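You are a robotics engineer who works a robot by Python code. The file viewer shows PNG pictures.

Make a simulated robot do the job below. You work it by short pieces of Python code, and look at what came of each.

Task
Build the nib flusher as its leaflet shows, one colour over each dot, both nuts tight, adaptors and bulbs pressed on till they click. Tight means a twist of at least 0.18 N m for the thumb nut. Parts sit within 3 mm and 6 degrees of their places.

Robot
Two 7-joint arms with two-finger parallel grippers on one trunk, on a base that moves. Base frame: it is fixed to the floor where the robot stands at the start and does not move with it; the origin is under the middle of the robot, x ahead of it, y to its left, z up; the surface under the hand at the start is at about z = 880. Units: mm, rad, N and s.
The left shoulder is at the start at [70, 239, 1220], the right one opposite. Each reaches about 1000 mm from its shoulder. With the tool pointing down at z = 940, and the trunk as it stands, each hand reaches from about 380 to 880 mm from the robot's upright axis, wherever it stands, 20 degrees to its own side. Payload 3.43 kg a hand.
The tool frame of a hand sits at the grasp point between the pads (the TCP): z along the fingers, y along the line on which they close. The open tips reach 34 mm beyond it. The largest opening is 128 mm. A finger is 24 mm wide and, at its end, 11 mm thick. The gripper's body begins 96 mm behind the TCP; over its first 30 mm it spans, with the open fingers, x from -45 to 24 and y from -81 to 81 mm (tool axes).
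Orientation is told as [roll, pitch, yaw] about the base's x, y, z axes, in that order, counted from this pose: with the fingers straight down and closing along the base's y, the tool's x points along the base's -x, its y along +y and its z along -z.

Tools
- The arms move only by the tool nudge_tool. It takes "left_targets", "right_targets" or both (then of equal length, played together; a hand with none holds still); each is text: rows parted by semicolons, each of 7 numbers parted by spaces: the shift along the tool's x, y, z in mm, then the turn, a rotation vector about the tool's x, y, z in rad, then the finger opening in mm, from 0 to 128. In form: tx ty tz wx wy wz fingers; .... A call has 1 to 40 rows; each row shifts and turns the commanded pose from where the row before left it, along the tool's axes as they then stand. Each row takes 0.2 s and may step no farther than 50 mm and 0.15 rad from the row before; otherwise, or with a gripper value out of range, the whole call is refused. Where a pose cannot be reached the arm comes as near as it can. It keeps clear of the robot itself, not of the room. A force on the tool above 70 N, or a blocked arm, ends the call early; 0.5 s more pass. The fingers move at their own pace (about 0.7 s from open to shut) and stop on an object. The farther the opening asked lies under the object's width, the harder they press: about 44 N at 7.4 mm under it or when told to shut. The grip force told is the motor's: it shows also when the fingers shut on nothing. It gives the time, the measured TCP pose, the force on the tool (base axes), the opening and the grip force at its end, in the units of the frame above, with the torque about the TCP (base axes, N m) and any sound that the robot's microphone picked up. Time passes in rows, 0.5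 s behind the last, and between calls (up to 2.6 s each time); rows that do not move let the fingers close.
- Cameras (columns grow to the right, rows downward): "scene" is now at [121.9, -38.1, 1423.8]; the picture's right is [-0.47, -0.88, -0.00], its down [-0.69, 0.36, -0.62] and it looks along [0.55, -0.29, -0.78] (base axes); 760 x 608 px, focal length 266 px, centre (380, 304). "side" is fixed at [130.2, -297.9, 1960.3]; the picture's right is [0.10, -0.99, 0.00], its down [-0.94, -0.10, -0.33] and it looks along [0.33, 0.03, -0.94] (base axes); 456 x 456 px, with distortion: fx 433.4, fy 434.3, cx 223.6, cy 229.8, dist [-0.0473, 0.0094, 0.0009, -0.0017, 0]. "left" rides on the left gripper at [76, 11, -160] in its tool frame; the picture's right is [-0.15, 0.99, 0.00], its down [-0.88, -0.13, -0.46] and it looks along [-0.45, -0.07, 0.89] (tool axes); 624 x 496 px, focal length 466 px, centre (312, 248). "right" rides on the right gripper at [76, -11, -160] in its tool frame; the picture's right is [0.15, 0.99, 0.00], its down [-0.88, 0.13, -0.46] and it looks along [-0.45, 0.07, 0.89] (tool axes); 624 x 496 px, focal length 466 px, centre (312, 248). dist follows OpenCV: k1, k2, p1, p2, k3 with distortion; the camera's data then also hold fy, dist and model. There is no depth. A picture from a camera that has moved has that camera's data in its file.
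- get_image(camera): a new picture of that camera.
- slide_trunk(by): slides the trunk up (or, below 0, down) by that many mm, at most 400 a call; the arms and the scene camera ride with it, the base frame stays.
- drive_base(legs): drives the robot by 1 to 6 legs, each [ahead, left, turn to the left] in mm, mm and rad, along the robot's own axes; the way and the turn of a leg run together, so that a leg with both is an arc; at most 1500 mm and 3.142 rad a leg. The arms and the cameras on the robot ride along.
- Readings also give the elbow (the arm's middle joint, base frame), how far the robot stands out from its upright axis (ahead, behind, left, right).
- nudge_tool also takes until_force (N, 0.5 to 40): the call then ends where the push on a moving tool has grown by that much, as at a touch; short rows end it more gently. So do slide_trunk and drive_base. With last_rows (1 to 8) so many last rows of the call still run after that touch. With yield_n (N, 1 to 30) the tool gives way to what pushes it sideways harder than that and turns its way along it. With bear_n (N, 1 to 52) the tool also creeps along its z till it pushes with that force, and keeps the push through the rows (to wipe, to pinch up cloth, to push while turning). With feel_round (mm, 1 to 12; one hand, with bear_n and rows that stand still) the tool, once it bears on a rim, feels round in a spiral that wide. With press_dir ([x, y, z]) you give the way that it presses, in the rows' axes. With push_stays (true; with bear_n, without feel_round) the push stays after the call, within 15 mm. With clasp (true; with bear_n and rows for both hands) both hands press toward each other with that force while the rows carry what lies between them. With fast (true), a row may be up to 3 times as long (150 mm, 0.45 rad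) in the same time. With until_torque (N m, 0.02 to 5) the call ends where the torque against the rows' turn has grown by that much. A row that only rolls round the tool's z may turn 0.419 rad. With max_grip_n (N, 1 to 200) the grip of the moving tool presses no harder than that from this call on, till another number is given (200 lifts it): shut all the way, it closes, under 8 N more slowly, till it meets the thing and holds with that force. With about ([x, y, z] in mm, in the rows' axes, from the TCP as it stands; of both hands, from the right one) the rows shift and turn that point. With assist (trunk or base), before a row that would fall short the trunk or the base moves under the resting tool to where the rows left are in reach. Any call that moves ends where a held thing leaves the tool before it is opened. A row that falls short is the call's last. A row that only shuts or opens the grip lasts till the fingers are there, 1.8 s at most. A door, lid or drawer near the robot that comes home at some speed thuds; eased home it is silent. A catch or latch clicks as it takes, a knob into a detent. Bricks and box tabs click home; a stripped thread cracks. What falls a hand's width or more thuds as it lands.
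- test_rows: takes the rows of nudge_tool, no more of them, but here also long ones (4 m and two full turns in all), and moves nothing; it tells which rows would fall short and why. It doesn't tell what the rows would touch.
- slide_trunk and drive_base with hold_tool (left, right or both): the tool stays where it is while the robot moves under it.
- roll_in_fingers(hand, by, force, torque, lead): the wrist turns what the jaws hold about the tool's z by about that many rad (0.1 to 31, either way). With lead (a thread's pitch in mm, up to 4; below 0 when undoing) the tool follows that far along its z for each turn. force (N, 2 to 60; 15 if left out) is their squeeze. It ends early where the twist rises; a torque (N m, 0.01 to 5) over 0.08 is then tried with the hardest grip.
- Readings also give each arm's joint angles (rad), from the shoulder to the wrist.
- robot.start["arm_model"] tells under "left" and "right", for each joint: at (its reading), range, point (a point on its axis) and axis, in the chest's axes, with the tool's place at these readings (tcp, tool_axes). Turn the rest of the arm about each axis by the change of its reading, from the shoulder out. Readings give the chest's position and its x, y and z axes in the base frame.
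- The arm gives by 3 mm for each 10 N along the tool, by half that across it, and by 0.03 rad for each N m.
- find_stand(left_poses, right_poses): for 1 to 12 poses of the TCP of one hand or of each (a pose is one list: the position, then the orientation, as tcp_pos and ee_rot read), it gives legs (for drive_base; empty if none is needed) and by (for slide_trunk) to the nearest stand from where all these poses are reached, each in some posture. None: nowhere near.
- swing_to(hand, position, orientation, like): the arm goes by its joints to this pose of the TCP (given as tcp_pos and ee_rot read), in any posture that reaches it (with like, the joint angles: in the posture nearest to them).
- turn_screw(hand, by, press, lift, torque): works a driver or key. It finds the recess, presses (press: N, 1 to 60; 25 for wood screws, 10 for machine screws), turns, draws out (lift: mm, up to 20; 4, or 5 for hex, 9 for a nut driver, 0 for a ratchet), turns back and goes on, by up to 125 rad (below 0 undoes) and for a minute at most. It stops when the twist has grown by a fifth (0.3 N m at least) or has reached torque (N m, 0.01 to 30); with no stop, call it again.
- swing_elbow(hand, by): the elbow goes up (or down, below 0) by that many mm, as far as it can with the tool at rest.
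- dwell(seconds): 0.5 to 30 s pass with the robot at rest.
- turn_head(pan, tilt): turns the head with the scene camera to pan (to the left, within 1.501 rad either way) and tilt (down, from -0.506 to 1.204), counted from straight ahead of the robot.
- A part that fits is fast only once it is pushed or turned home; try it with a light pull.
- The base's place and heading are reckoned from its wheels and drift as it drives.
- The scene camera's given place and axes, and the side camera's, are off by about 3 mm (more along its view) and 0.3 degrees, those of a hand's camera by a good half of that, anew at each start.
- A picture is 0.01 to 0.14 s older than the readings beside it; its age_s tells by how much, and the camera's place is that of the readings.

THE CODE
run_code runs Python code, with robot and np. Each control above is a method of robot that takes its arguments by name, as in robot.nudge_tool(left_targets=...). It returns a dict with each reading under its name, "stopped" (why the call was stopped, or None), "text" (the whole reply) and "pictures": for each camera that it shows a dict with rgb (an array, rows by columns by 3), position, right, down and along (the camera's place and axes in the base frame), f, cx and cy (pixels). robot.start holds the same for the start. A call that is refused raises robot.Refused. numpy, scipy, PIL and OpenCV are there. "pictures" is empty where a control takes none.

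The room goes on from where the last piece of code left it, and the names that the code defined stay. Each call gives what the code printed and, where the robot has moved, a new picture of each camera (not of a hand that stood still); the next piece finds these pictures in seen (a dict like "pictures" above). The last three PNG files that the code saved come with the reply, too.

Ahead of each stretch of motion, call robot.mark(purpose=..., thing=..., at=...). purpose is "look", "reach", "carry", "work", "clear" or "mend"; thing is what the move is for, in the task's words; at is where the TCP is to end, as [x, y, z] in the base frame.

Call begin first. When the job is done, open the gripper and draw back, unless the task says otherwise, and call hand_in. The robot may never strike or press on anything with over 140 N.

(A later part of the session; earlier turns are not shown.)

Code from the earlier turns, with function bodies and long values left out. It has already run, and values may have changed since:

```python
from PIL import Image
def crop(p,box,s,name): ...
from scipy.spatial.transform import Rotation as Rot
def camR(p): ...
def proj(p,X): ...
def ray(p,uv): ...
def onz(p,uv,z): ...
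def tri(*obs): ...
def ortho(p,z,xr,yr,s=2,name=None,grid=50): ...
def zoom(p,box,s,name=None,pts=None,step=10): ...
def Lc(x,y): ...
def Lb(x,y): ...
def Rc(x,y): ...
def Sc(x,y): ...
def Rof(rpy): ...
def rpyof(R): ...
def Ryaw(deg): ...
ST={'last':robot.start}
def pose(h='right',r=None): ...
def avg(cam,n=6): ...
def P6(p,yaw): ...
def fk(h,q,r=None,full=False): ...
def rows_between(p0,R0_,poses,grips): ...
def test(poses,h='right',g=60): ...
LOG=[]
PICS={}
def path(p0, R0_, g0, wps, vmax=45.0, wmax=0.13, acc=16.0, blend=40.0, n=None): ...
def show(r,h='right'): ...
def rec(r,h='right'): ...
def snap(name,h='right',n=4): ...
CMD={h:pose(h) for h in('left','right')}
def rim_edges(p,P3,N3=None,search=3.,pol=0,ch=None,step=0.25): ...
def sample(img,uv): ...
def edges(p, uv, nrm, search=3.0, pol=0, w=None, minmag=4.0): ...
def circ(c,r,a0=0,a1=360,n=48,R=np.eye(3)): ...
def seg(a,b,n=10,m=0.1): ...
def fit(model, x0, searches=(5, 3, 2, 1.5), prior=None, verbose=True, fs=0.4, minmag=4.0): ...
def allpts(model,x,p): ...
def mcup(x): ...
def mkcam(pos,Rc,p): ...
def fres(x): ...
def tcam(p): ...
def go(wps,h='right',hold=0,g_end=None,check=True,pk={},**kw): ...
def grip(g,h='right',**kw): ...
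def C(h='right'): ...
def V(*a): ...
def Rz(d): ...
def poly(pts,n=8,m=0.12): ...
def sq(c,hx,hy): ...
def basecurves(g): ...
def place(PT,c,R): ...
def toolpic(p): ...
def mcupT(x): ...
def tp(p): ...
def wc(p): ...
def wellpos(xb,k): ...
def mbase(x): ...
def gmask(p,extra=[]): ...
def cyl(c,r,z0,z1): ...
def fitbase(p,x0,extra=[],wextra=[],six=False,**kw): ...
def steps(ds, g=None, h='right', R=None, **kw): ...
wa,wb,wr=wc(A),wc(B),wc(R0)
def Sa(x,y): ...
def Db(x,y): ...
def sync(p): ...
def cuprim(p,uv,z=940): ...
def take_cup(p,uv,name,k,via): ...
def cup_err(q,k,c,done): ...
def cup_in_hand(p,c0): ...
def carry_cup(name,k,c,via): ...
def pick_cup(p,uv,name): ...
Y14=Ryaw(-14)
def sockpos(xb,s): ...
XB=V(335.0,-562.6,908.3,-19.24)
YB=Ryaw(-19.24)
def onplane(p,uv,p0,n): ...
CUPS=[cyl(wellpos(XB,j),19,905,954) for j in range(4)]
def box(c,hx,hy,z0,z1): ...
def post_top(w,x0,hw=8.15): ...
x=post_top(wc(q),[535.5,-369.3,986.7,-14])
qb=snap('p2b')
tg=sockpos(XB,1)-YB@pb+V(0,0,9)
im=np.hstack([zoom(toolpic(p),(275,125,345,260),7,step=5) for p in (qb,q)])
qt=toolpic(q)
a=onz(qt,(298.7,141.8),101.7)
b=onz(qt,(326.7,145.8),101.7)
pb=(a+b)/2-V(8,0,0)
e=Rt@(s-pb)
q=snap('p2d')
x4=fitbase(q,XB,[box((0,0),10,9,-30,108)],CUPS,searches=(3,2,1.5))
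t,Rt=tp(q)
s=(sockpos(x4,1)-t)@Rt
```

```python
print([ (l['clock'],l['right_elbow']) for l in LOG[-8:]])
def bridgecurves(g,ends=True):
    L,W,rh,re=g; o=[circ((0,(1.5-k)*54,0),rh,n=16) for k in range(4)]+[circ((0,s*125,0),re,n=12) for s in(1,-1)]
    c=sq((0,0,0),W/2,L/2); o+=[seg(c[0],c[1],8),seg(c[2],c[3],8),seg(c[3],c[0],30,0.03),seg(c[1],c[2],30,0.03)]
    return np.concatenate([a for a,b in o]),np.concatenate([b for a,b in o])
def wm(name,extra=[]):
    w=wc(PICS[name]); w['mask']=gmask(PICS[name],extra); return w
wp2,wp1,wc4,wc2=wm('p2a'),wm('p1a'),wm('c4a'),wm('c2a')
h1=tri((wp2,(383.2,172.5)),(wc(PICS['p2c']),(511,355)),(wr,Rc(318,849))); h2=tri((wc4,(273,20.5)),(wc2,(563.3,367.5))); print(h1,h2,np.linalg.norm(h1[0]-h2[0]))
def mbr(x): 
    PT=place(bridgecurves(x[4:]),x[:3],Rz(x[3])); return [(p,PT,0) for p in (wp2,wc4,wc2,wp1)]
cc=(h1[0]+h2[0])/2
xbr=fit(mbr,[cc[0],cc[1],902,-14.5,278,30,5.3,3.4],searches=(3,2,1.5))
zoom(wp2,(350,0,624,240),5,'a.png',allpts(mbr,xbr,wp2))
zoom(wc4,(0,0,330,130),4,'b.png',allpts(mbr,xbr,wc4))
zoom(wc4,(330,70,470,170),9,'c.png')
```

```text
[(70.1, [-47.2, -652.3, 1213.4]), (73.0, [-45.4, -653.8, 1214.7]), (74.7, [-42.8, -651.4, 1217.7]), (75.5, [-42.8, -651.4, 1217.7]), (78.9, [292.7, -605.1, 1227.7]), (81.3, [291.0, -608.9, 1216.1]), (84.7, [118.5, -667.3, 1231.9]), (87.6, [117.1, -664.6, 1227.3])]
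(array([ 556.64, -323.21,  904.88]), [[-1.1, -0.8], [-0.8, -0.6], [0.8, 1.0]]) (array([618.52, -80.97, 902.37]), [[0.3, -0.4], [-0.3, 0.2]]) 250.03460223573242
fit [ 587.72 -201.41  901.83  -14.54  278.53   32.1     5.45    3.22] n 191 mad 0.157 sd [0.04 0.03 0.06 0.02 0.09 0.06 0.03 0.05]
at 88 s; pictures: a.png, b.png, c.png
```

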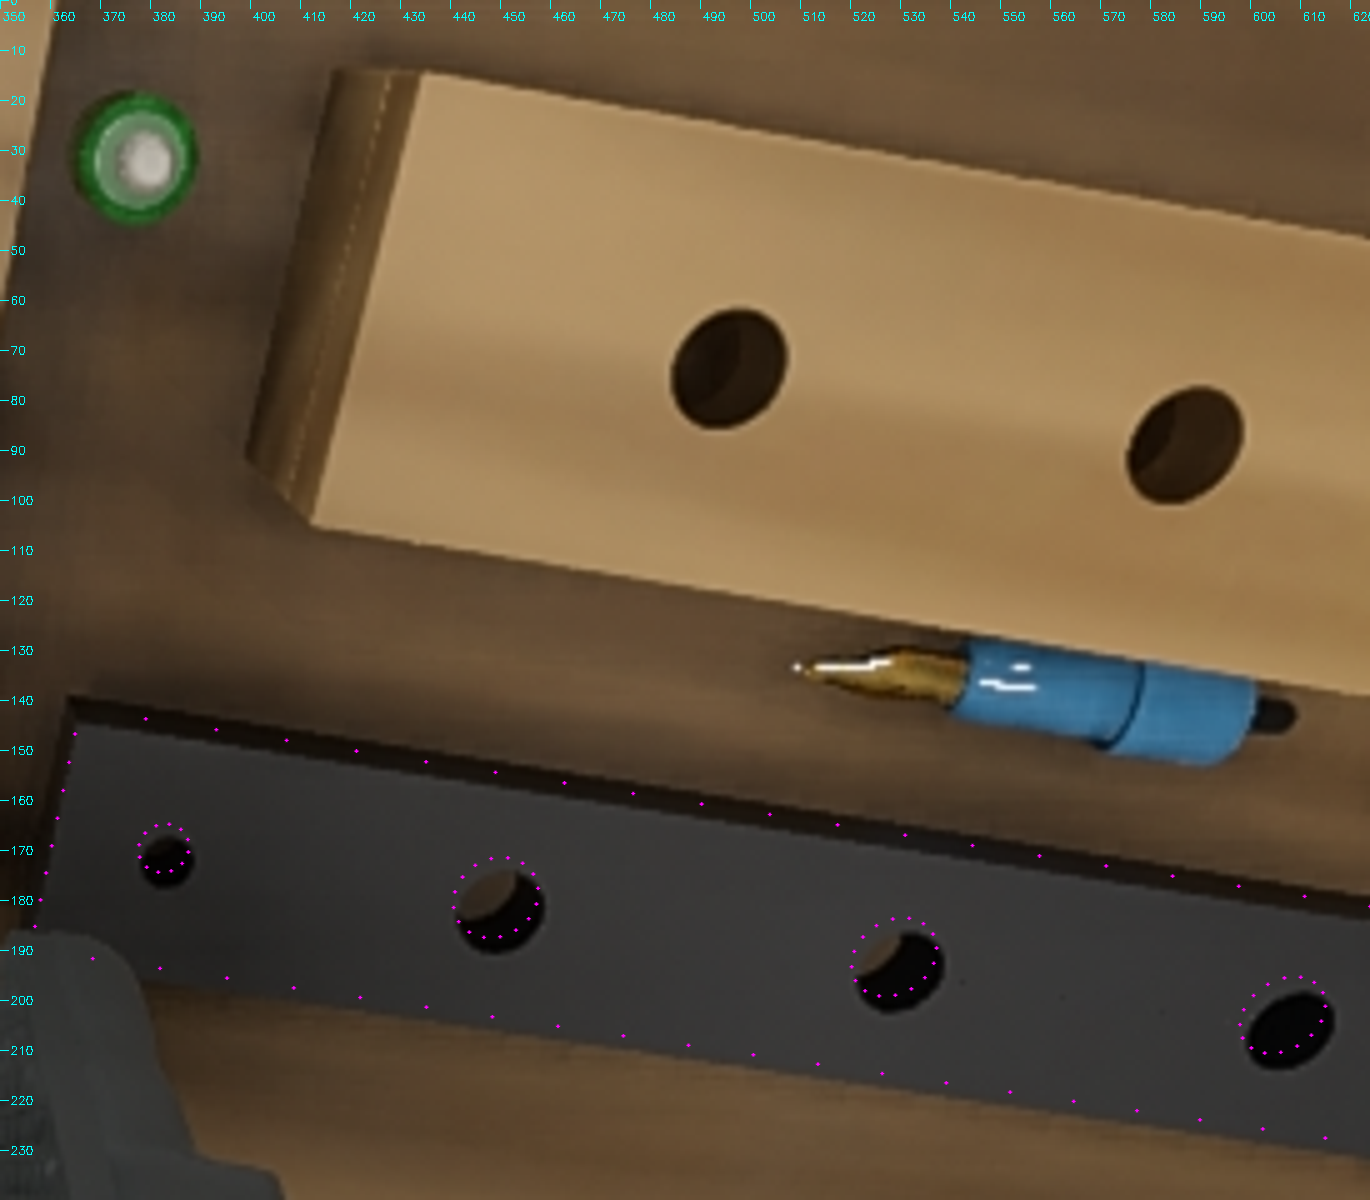

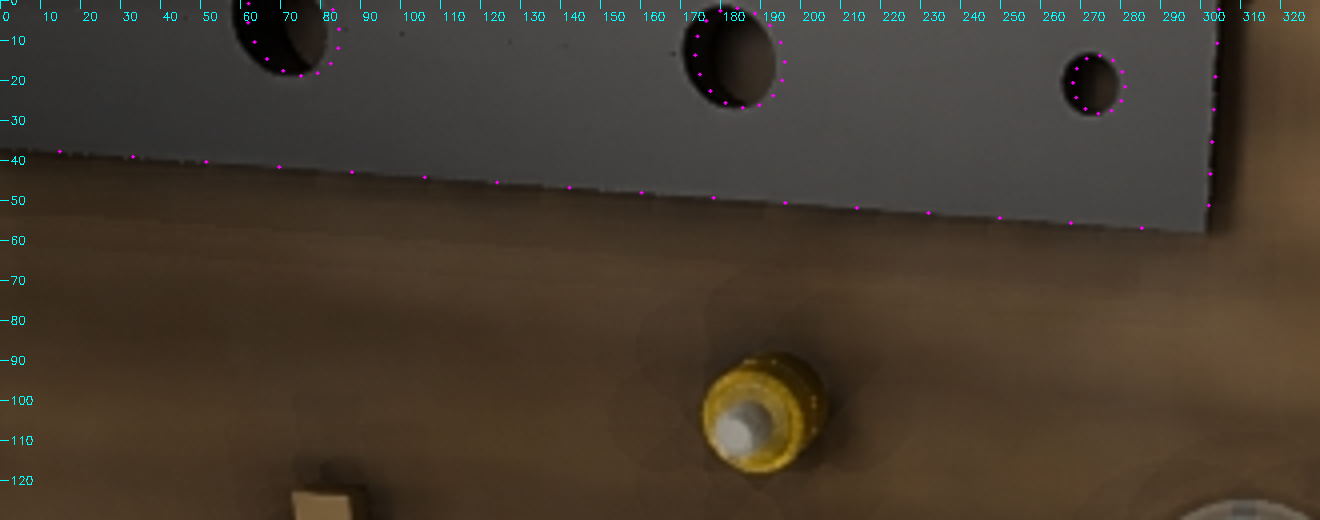

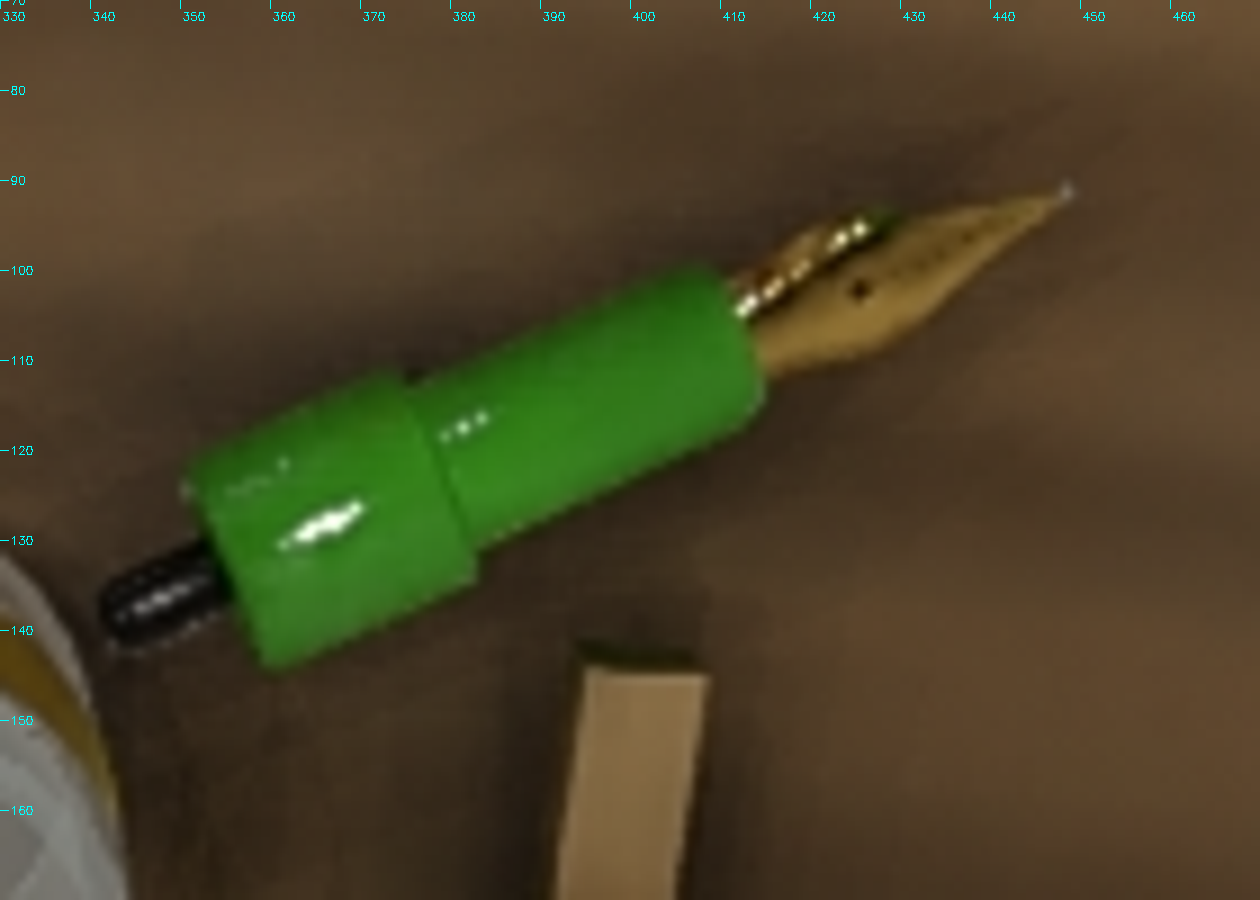

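```python
def mbr1(w,g): return lambda x:[(w,place(bridgecurves(g),x[:3],Rz(x[3])),0)]
m=lambda x:[(wp2,place(bridgecurves([280,x[4],x[5],x[6]]),x[:3],Rz(x[3])),0)]
xa=fit(m,[589.3,-201.4,902,-14.5,32,5.6,3.4],searches=(3,2,1.5))
m2=lambda x:[(wc4,place(bridgecurves([x[7],x[4],x[5],x[6]]),x[:3],Rz(x[3])),0)]
xc=fit(m2,[587.7,-202.4,902,-14.5,32,5.6,3.4,279],searches=(3,2,1.5))
zoom(wp2,(350,100,624,240),5,'a.png',allpts(m,xa,wp2))
Rb=Rz(xa[3])
def inb(P): return (np.asarray(P)-xa[:3])@Rb
zb=xa[2]
print('nib tip',inb(onz(wp2,(509.3,133.4),zb-7)),'nipple end',inb(onz(wp2,(609,143.3),zb-6.5)),'collar edge',inb(onz(wp2,(590,153),zb-6.5)),inb(onz(wp2,(574,151),zb-6.5)))
rk=tri((wp2,(412,105)),(wp1,(386.5,229)),(wr,Rc(413,765))); print(rk)
for z in (zb+29,zb+31,zb+33): print('rack edge',inb(onz(wp2,(412,105),z)),inb(onz(wp2,(600,135.5),z)),inb(onz(wp2,(434,14.2),z)), np.linalg.norm(onz(wp2,(495.7,73.7),z)-onz(wp2,(586.8,89),z)))
zoom(wp1,(370,120,624,320),5,'b.png')
```

```text
fit [ 589.1  -201.35  904.1   -14.65   31.96    5.54    3.37] n 100 mad 0.073 sd [0.04 0.03 0.09 0.02 0.04 0.02 0.03]
fit [ 587.45 -202.31  903.36  -14.56   31.92    5.61    3.44  280.2 ] n 60 mad 0.08 sd [0.04 0.04 0.12 0.02 0.06 0.02 0.02 0.09]
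nib tip [-34.96 -51.05  -7.  ] nipple end [-38.71  13.37  -6.5 ] collar edge [-30.95   4.11  -6.5 ] [-30.61  -6.54  -6.5 ]
(array([ 511.96, -309.94,  932.93]), [[-0.8, 0.9], [-1.1, -3.2], [0.7, 1.5]])
rack edge [ -47.74 -124.3    29.  ] [-47.71 -17.51  29.  ] [ -91.75 -124.48   29.  ] 50.117506603437285
rack edge [ -48.03 -124.77   31.  ] [-48.01 -18.81  31.  ] [ -91.7  -124.95   31.  ] 49.72750989128039
rack edge [ -48.32 -125.24   33.  ] [-48.3  -20.11  33.  ] [ -91.65 -125.42   33.  ] 49.33751317912342
at 88 s; pictures: a.png, b.png
```

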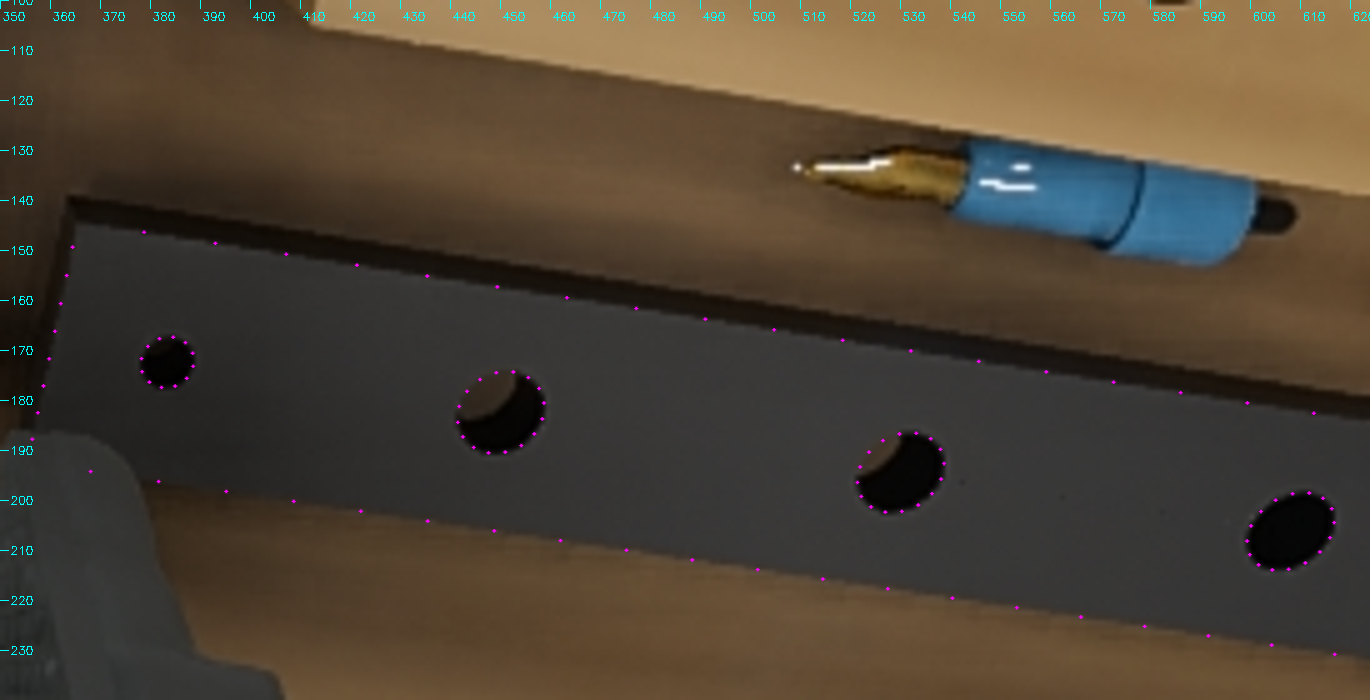

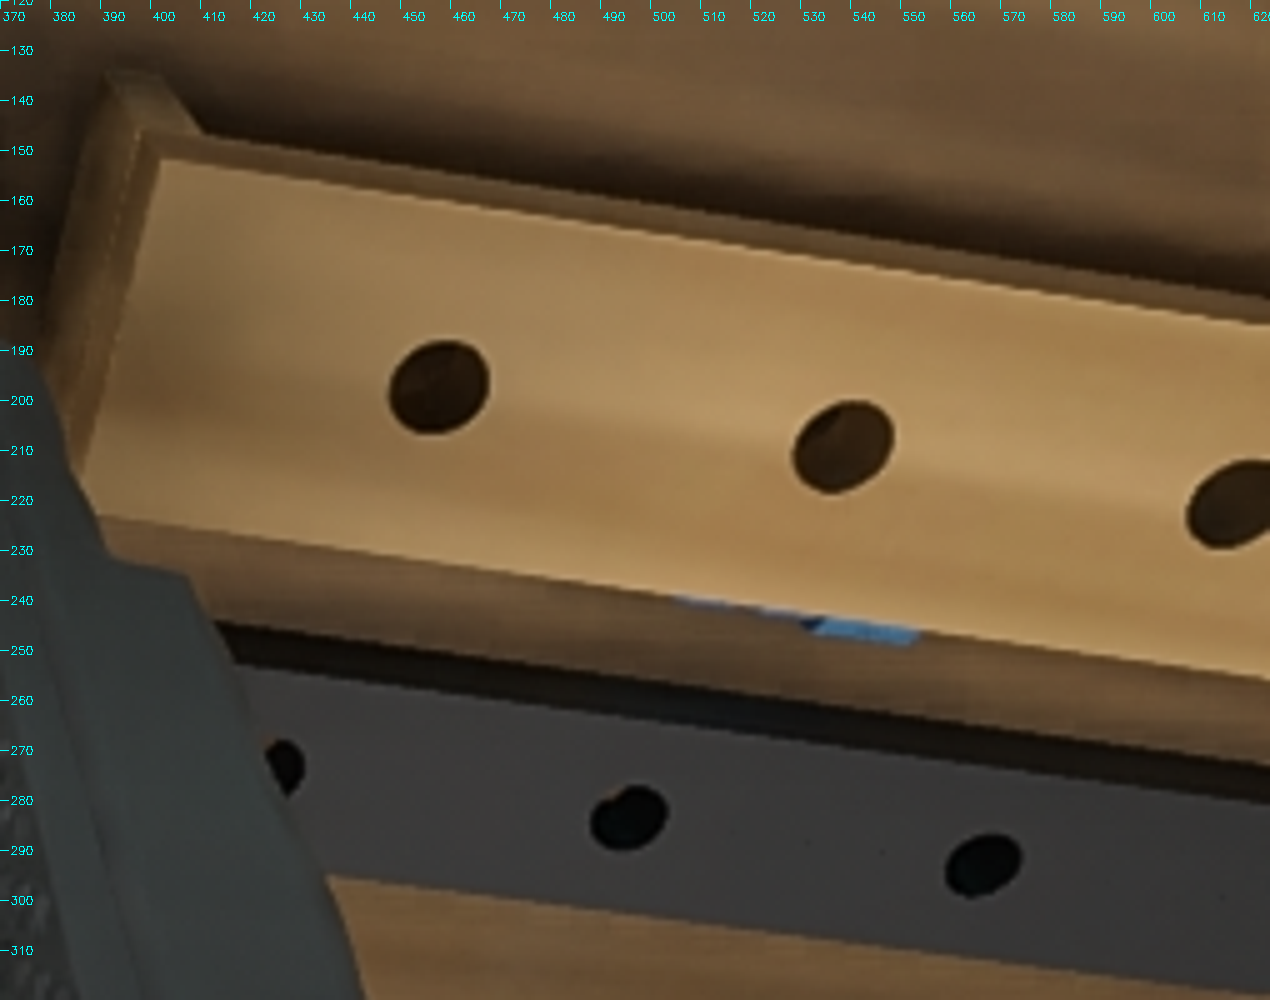

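```python
sync(q); CMD['right']=(C(),YB)
robot.mark(purpose='clear',thing='post',at=(C()+V(0,0,75)).tolist())
grip(27)
Ybr=Ryaw(-104.6)
robot.mark(purpose='reach',thing='bridge',at=[589,-202,927])
go([(C()+V(0,0,85),YB,27),((575,-220,1060),Ryaw(-98),38),((589,-202,1000),Ybr,38),((589,-202,953),Ybr,38)],pk=dict(blend=22))
q=snap('b1a'); t,Rt=tp(q); print(t,C()-t,np.degrees(rpyof(Rt)))
GBR=[280,32,5.55,3.4]
w=wm('b1a'); x=fit(mbr1(w,GBR),[588.3,-201.8,903.5,-14.6],searches=(4,3,2,1.5))
print('bridge in tool',(x[:3]-t)@Rt)
zoom(w,(130,0,500,330),3,'a.png',allpts(mbr1(w,GBR),x,w),step=20)
```

```text
t 88.7 stop None | p [378.1, -446.4, 992.1] rpy [  0.29   0.06 -19.14] F [0.0, 0.7, 0.1] T [0.0, -0.01, 0.05] gap 27.0 gf 0.0 q [1.433, 1.532, -1.428, 2.337, -1.571, 1.573, -2.004]
    right joints allow a turn about the tool's z of: [4.887, -0.873]
t 93.5 stop None | p [586.8, -202.1, 954.8] rpy [   0.06    0.17 -104.45] F [-0.5, 0.4, 0.5] T [-0.02, -0.02, 0.02] gap 38.0 gf 0.1 q [1.449, 0.714, -1.484, 1.859, -1.662, 1.6, -0.178]
    right joints allow a turn about the tool's z of: [3.142, -2.793]
b1a cam in tool [  76.38  -11.45 -159.98]
[ 587.56 -201.51  954.51] [ 1.44 -0.49 -1.51] [   0.09    0.16 -104.34]
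fit [ 588.38 -201.33  902.51  -14.58] n 86 mad 0.112 sd [0.01 0.03 0.07 0.01]
bridge in tool [ 0.23  0.67 52.01]
at 93 s; pictures: scene, right, side, a.png
```

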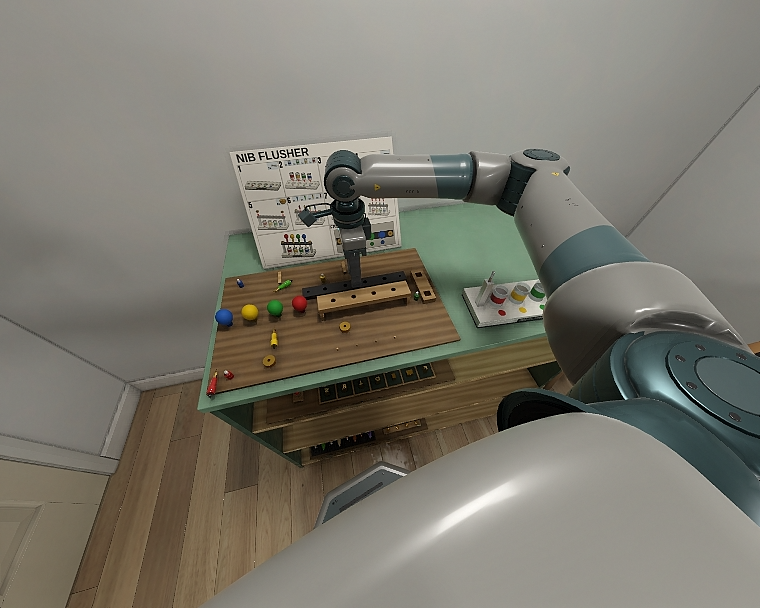

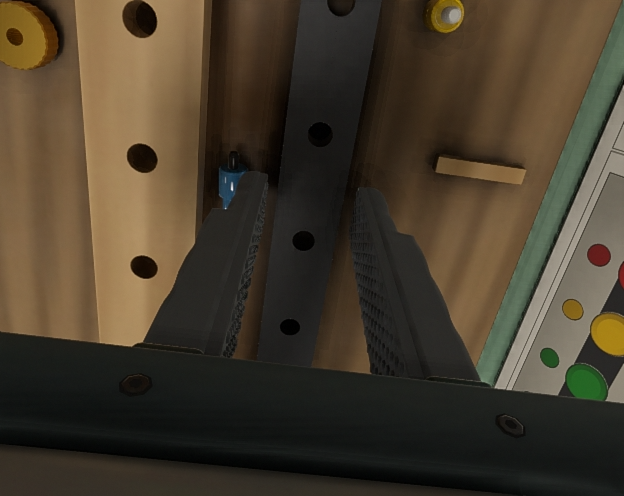

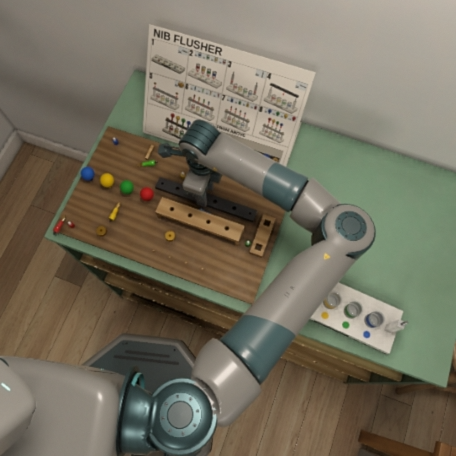

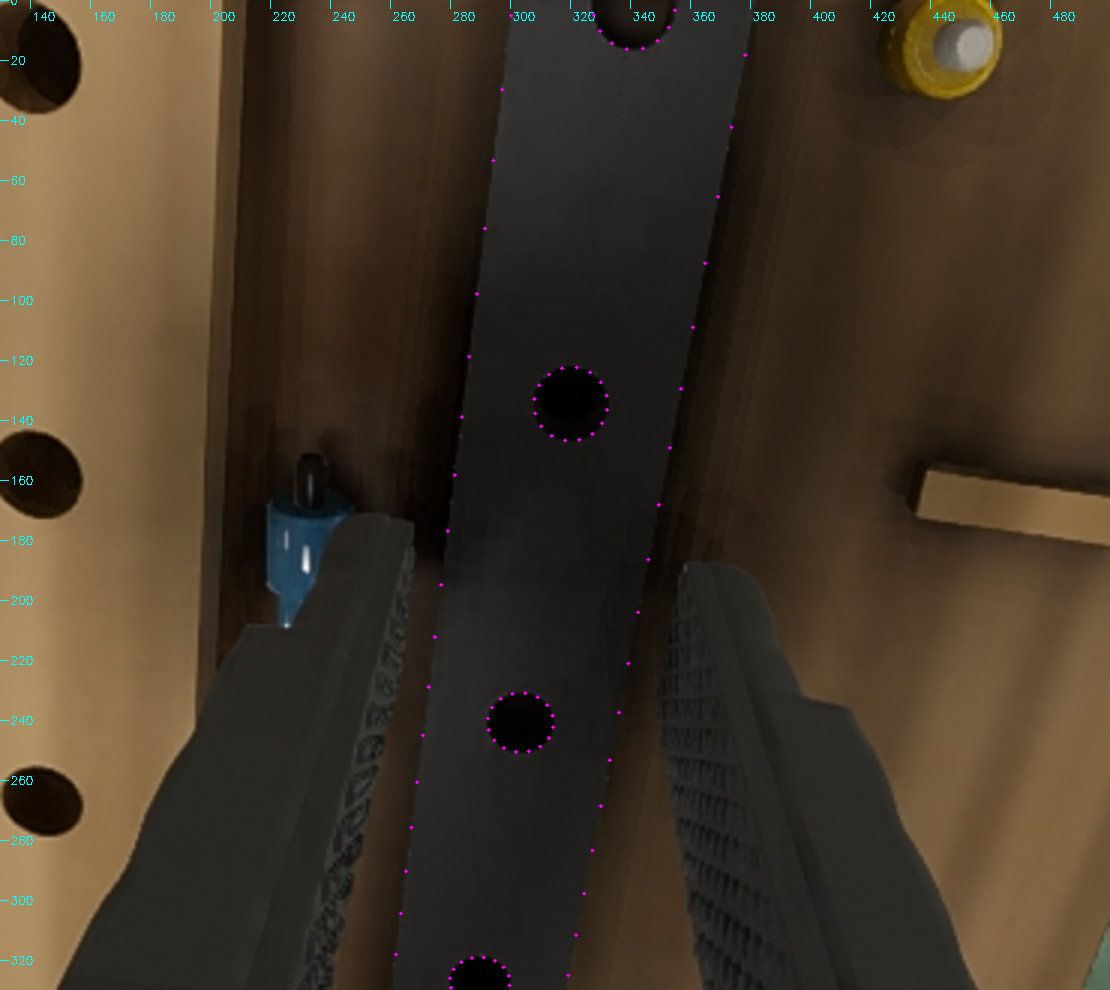

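```python
sync(q); d=Rt@V(0.2,1.5,0)
robot.mark(purpose='reach',thing='bridge',at=(C()+d+V(0,0,-29)).tolist())
r=steps([(d[0]*0.7,d[1]*0.7,-5),(d[0]*0.3,d[1]*0.3,-5)]+[(0,0,-4.8)]*4,g=38,until_force=8)
if not r['stopped']: grip(0)
q=snap('b1b'); t,Rt=tp(q); print(t,C()-t,np.degrees(rpyof(Rt)))
w=wm('b1b'); x=fit(mbr1(w,GBR),x,searches=(4,3,2,1.5),minmag=2)
print('bridge in tool',(x[:3]-t)@Rt)
```

```text
t 95.2 stop None | p [589.2, -203.6, 925.2] rpy [   0.06    0.17 -104.34] F [0.1, 0.7, 0.1] T [-0.01, -0.01, 0.0] gap 38.0 gf 0.1 q [1.405, 0.712, -1.501, 1.841, -1.705, 1.564, -0.194]
    right joints allow a turn about the tool's z of: [3.142, -2.793]
t 95.8 stop None | p [591.3, -204.2, 926.0] rpy [  -0.06    0.17 -104.34] F [-0.2, 0.1, 0.5] T [0.11, -0.02, 0.07] gap 31.2 gf 44.2 q [1.405, 0.71, -1.501, 1.838, -1.703, 1.564, -0.197]
    right joints allow a turn about the tool's z of: [3.142, -2.793]
b1b cam in tool [  75.93  -13.87 -159.36]
[ 589.33 -203.43  925.1 ] [-0.27  1.74  0.22] [  -0.04    0.15 -104.39]
fit [ 589.6  -201.99  902.98  -14.61] n 62 mad 0.117 sd [0.01 0.03 0.06 0.02]
bridge in tool [ 1.4  -0.08 22.12]
at 96 s; pictures: scene, right, side
```

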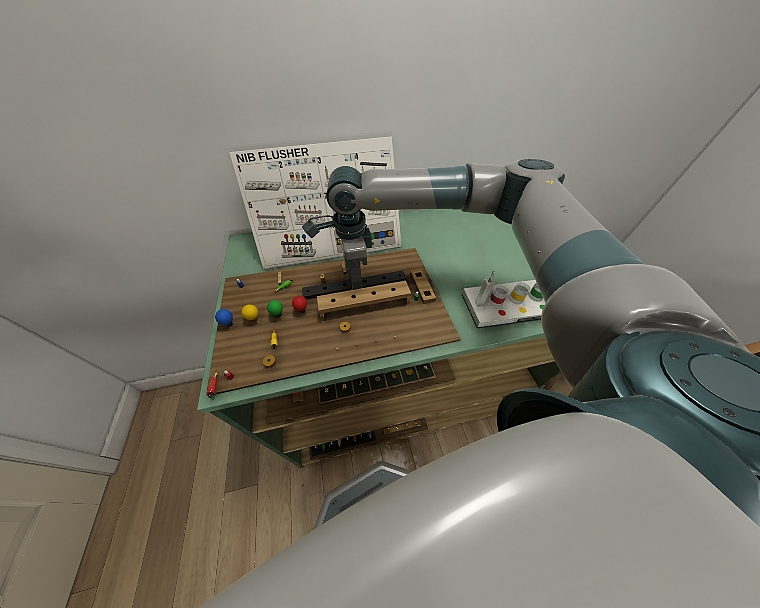

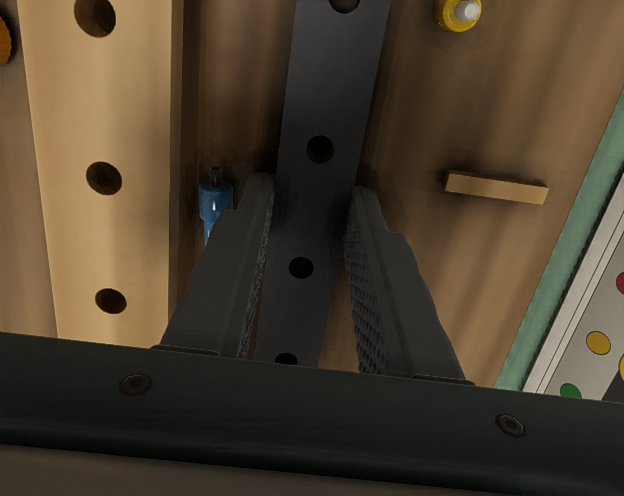

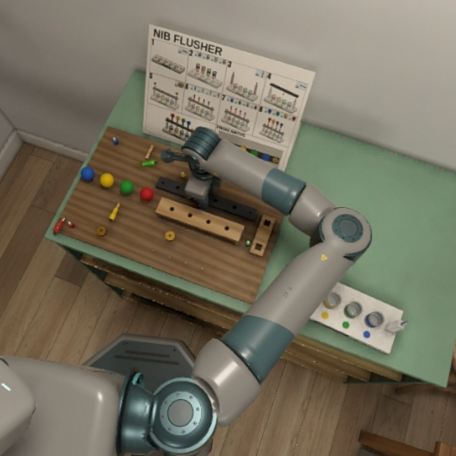

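```python
sync(q); YBB=Ryaw(-109.24); Rcur=CMD['right'][1]
robot.mark(purpose='carry',thing='bridge',at=[335,-563,1023])
go([(C()+V(0,0,70),Rcur,0),((560,-250,1070),Ryaw(-106),0),((440,-435,1080),YBB,0)],pk=dict(blend=35,acc=10))
q=snap('b1c'); t,Rt=tp(q); print(t,C()-t,np.degrees(rpyof(Rt)))
def brT(p,x0):
    qt=toolpic(p); qt['mask']=gmask(p); BC=bridgecurves(GBR)
    Rm=lambda x:Rot.from_euler('zyx',[x[3],x[4],x[5]],degrees=True).as_matrix()@Rz(90)
    m=lambda x:[(qt,place(BC,x[:3],Rm(x)),0)]
    x=fit(m,x0,searches=(3,2,1.5),minmag=2,prior=lambda x:np.array([x[5]/0.5])); return x,Rm(x),(qt,allpts(m,x,qt))
xT,RT,dbg=brT(q,[1.4,0,22.1,0,0,0]); xTb,_,_=brT(PICS['b1b'],[1.4,0,22.1,0,0,0])
zoom(wc(q),(0,100,400,400),3,'a.png',[sockpos(XB,1)+V(0,0,dz) for dz in (0,78,110.5)],step=20)
```

```text
t 99.1 stop None | p [440.7, -437.8, 1078.7] rpy [   0.34    0.34 -109.03] F [-0.2, 0.1, -1.7] T [-0.01, 0.0, 0.03] gap 31.2 gf 44.1 q [1.616, 1.367, -1.325, 2.159, -1.405, 1.796, -0.428]
    right joints allow a turn about the tool's z of: [3.316, -2.443]
b1c cam in tool [  76.02  -12.35 -159.22]
[ 440.62 -437.52 1077.74] [-0.62  2.52  2.26] [   0.37    0.26 -108.8 ]
fit [ 1.47 -0.14 21.89  0.26  0.03  0.  ] n 60 mad 0.135 sd [0.05 0.02 0.13 0.02 0.08 0.1 ]
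fit [ 1.41 -0.09 22.01  0.22 -0.02 -0.  ] n 63 mad 0.103 sd [0.03 0.01 0.08 0.01 0.06 0.08]
at 99 s; pictures: scene, right, side, a.png
```

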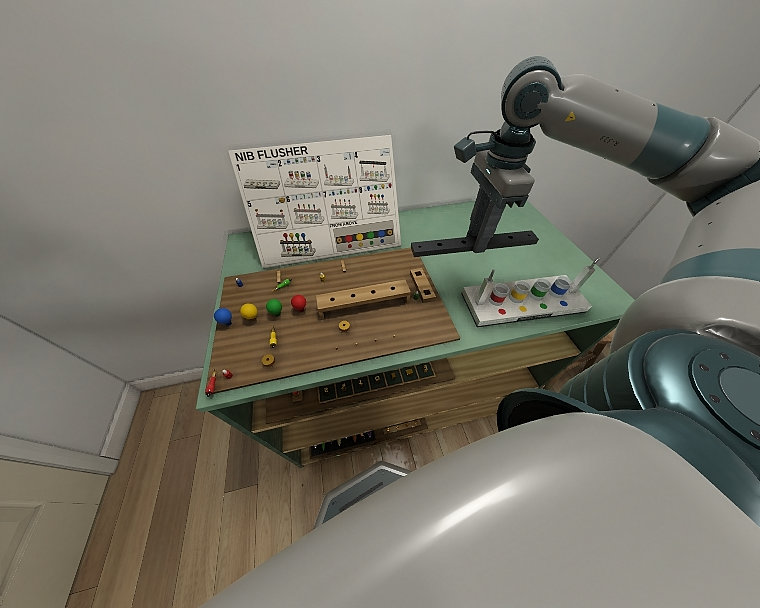

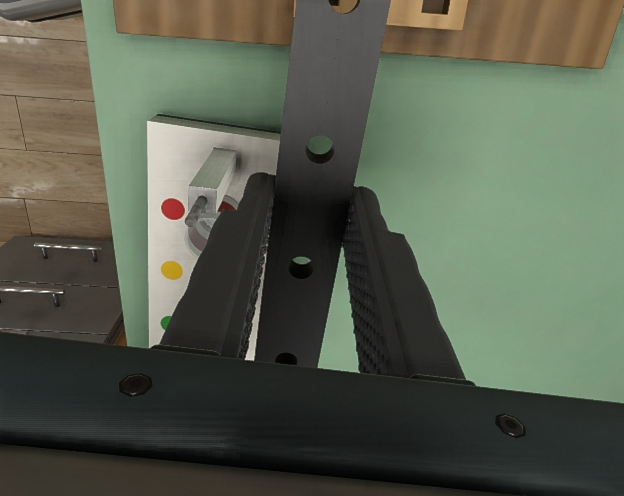

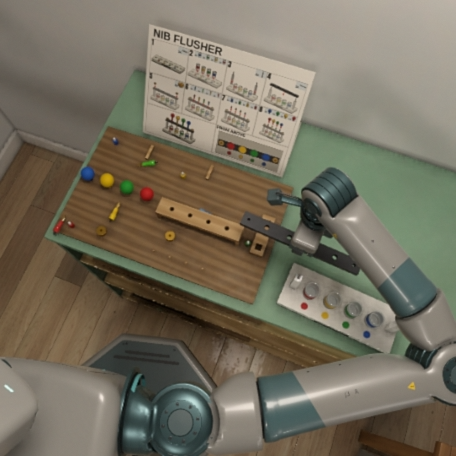

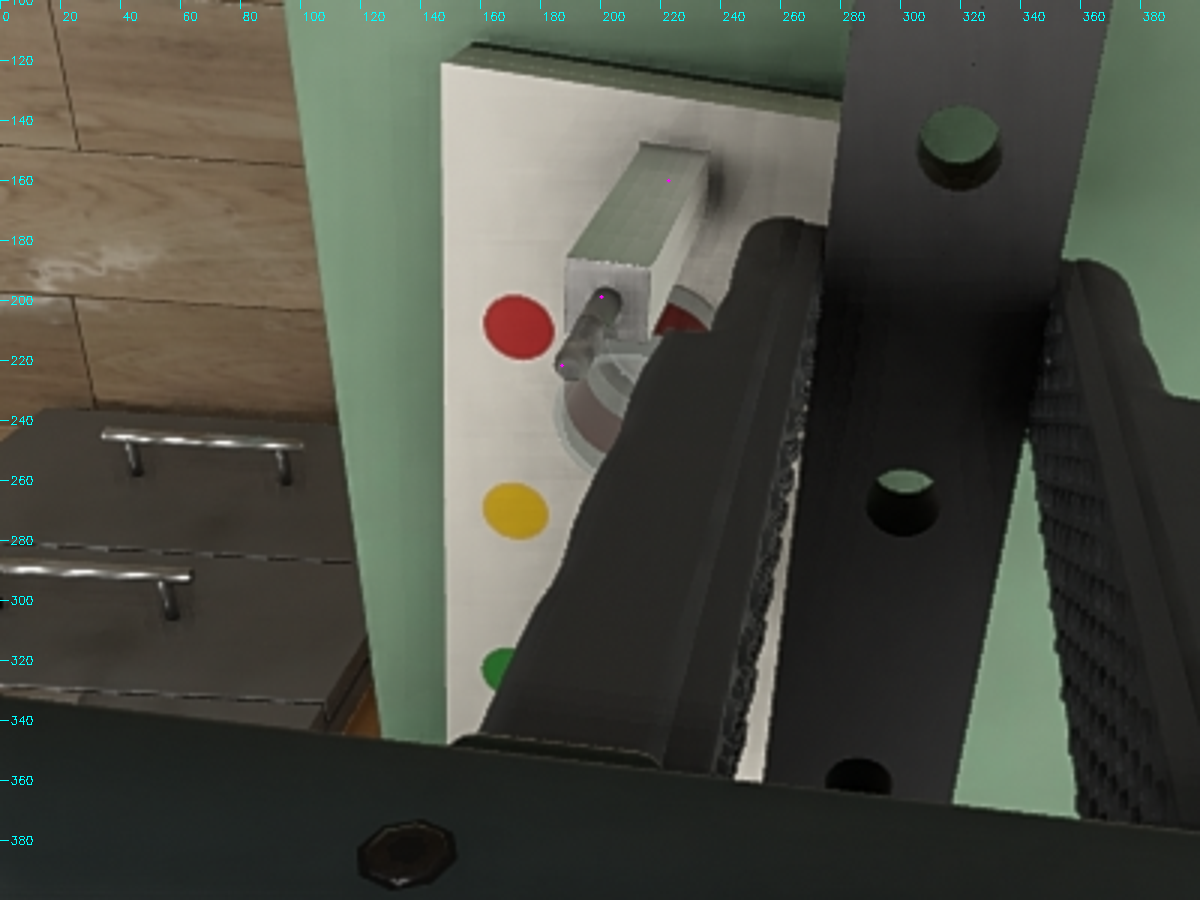

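```python
def basecurves(g):
    pitch,so_,L,W,rw,dd,rd,sw=g; o=[]
    for k in range(4):
        y=(1.5-k)*pitch; o.append(circ((-dd,y,0),rd,n=24))
    c=sq((0,0,0),W/2,L/2); o+=[seg(c[0],c[1],20,0.05),seg(c[2],c[3],20,0.05),seg(c[3],c[0],40,0.02),seg(c[1],c[2],40,0.02)]
    return np.concatenate([a for a,b in o]),np.concatenate([b for a,b in o])
POSTS=[box(sockpos(XB,s),12,12,905,1021) for s in(1,-1)]
BRT=box((1.4,0),80,17,21,38)
x6=fitbase(q,XB,[BRT],CUPS+POSTS,six=True,searches=(4,3,2,1.5))
x4=fitbase(q,XB,[BRT],CUPS+POSTS,searches=(4,3,2,1.5)); w=wc(q)
s0=sockpos(x4,1)
xt=post_top(w,[s0[0],s0[1],s0[2]+78,-19.2]); print('top - socket',(xt[:3]-s0)@Rz(x4[3]))
print('tip - socket',(onz(w,(189.5,222.2),s0[2]+110.5)-s0)@Rz(x4[3]))
zoom(w,(150,135,250,240),9,'a.png',np.r_[ST['fitpts'][1],[s0+Rz(x4[3])@v for v in sq((0,0,0),8.2,8.2)],[s0+Rz(x4[3])@v for v in sq((0,0,78),8,8)],circ(s0+V(0,0,110.5),2.4,n=12)[0]],step=5)
```

```text
fit [ 336.   -563.08  907.31  -19.2    -0.33   -0.04] n 48 mad 0.121 sd [0.34 0.33 0.45 0.22 0.64 0.9 ]
fit [ 335.91 -563.17  906.94  -19.2 ] n 47 mad 0.113 sd [0.1  0.06 0.26 0.04]
fit [ 376.44 -446.24  -18.1 ] n 27 mad 0.163 sd [0.05 0.06 0.51]
top - socket [-0.18 -1.24 78.  ]
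tip - socket [ -0.17  -0.45 110.5 ]
at 99 s; pictures: a.png
```

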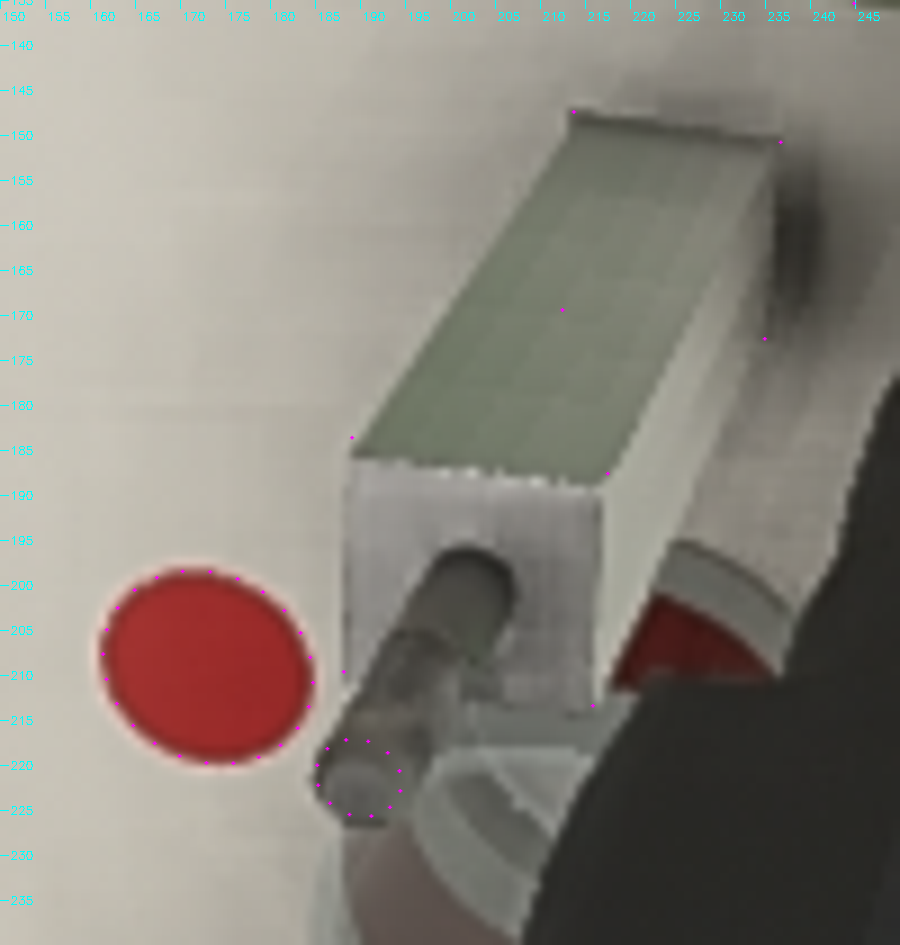

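```python
sync(q); yaw_true=np.degrees(rpyof(Rt)[2])
def yawof(R): return np.degrees(np.arctan2(-R[1,0],-R[0,0]))
def bridge_err(q,xT0):
    xT,RT,dbg=brT(q,xT0); t,Rt=tp(q)
    x4=fitbase(q,XB,[BRT],CUPS+POSTS,searches=(4,3,2,1.5))
    ends=[t+Rt@(xT[:3]+V(0,0,14.5)+s*125*(RT@V(0,-1,0))) for s in(1,-1)]
    es=[(sockpos(x4,s)+V(0,0,110.5)-en)@Rz(x4[3]) for s,en in zip((1,-1),ends)]
    print('stud - hole (base axes): red end',es[0],'blue end',es[1],'cmd-true',C()-t)
    return es,xT,x4
tg=V(335.4,-562.8,1067)-YBB@V(1.4,0,0)
go([(V(tg[0],tg[1],1080),YBB,0),(tg,YBB,0)],pk=dict(blend=12,acc=10))
q=snap('b1d'); es,xT,x4=bridge_err(q,xT)
zoom(ST['fitpts'][0],(130,0,500,380),3,'a.png',ST['fitpts'][1],step=20)
```

```text
t 102.0 stop None | p [334.1, -561.7, 1066.0] rpy [   0.4     0.   -109.43] F [-1.2, -0.4, -2.0] T [-0.04, 0.01, 0.0] gap 31.2 gf 44.1 q [1.562, 1.768, -1.304, 2.171, -1.426, 1.777, -0.812]
    right joints allow a turn about the tool's z of: [3.84, -2.094]
b1d cam in tool [  75.    -10.82 -159.88]
fit [ 1.32 -0.13 22.33  0.27 -0.18 -0.01] n 59 mad 0.156 sd [0.06 0.02 0.15 0.03 0.11 0.11]
fit [ 336.32 -562.51  906.51  -19.17] n 78 mad 0.074 sd [0.02 0.03 0.09 0.02]
stud - hole (base axes): red end [  0.71  -0.94 -11.35] blue end [  2.32  -0.95 -11.94] cmd-true [ 0.22 -1.74  1.5 ]
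at 102 s; pictures: scene, right, side, a.png
```

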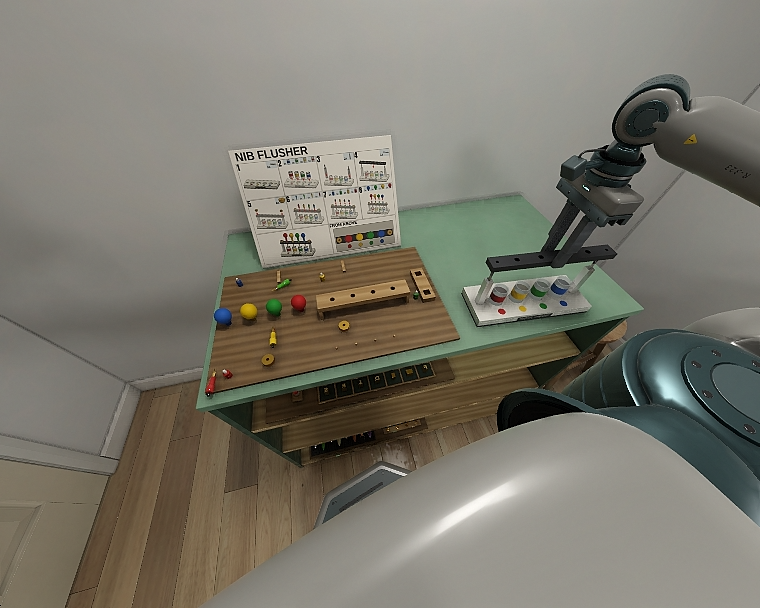

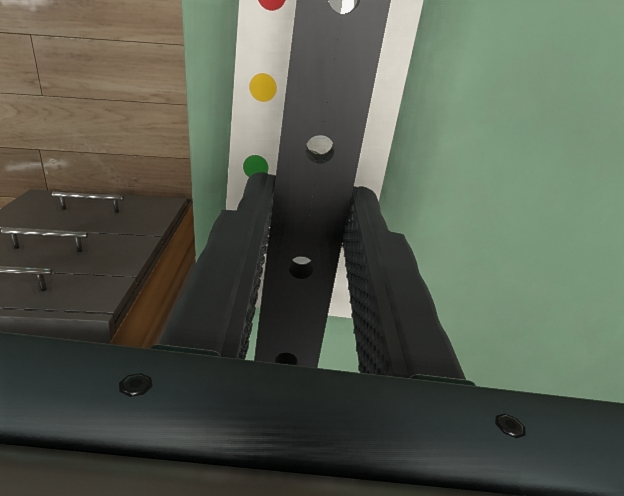

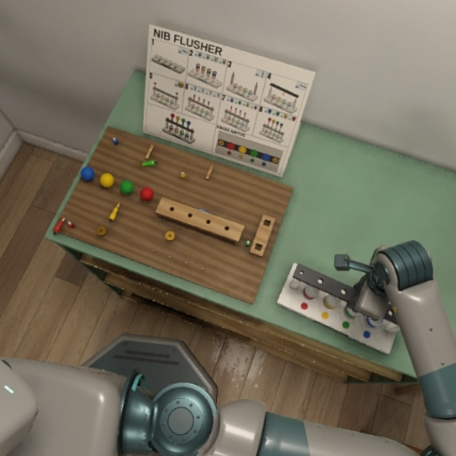

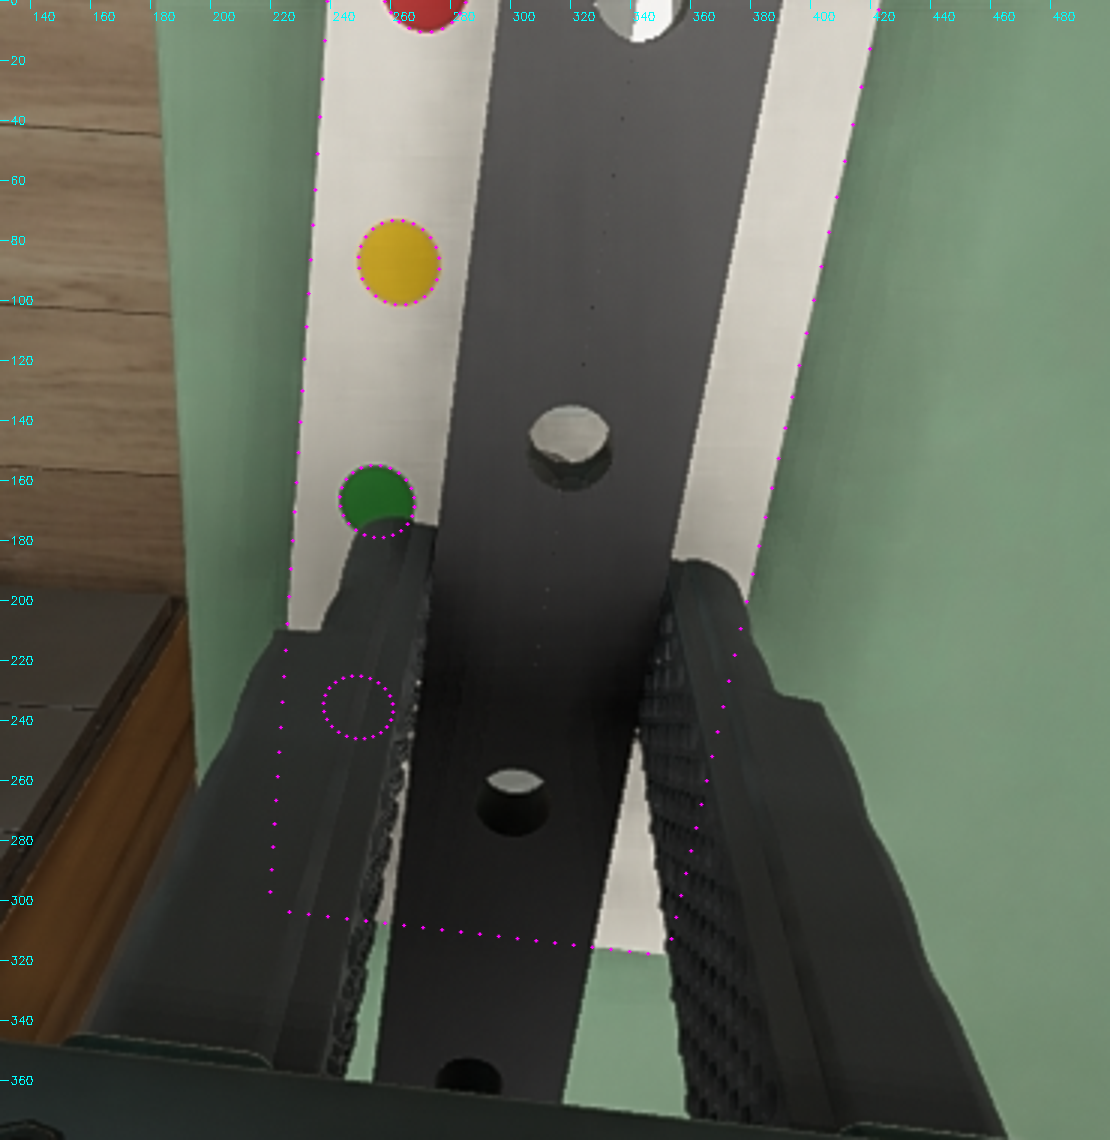

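```python
def bridge_corr(es,dz,k=1.0,yb=-0.4):
    m=(es[0]+es[1])/2; phi=(es[1][0]-es[0][0])/250
    d=Rz(-19.2)@V(m[0]*k,(m[1]+yb)*k,dz); return d,Rz(np.degrees(phi)*k)@CMD['right'][1]
d,Rn_=bridge_corr(es,-8.5)
go([(C()+d,Rn_,0)],pk=dict(n=3))
q=snap('b1e'); es,xT,x4=bridge_err(q,xT)
```

```text
t 103.1 stop None | p [335.9, -565.5, 1056.3] rpy [   0.23    0.   -108.86] F [1.1, 0.0, -2.5] T [0.01, -0.01, 0.0] gap 31.2 gf 43.9 q [1.576, 1.772, -1.342, 2.168, -1.443, 1.759, -0.833]
    right joints allow a turn about the tool's z of: [3.84, -2.094]
b1e cam in tool [  75.86  -12.7  -160.35]
fit [ 1.33 -0.13 22.32  0.27 -0.2  -0.01] n 59 mad 0.169 sd [0.06 0.03 0.16 0.03 0.12 0.12]
fit [ 335.95 -562.45  906.98  -19.27] n 75 mad 0.097 sd [0.02 0.03 0.09 0.03]
stud - hole (base axes): red end [ 0.23  1.29 -1.63] blue end [-0.62  1.29 -2.48] cmd-true [ 0.68 -0.91  2.15]
at 103 s; pictures: scene, right, side
```

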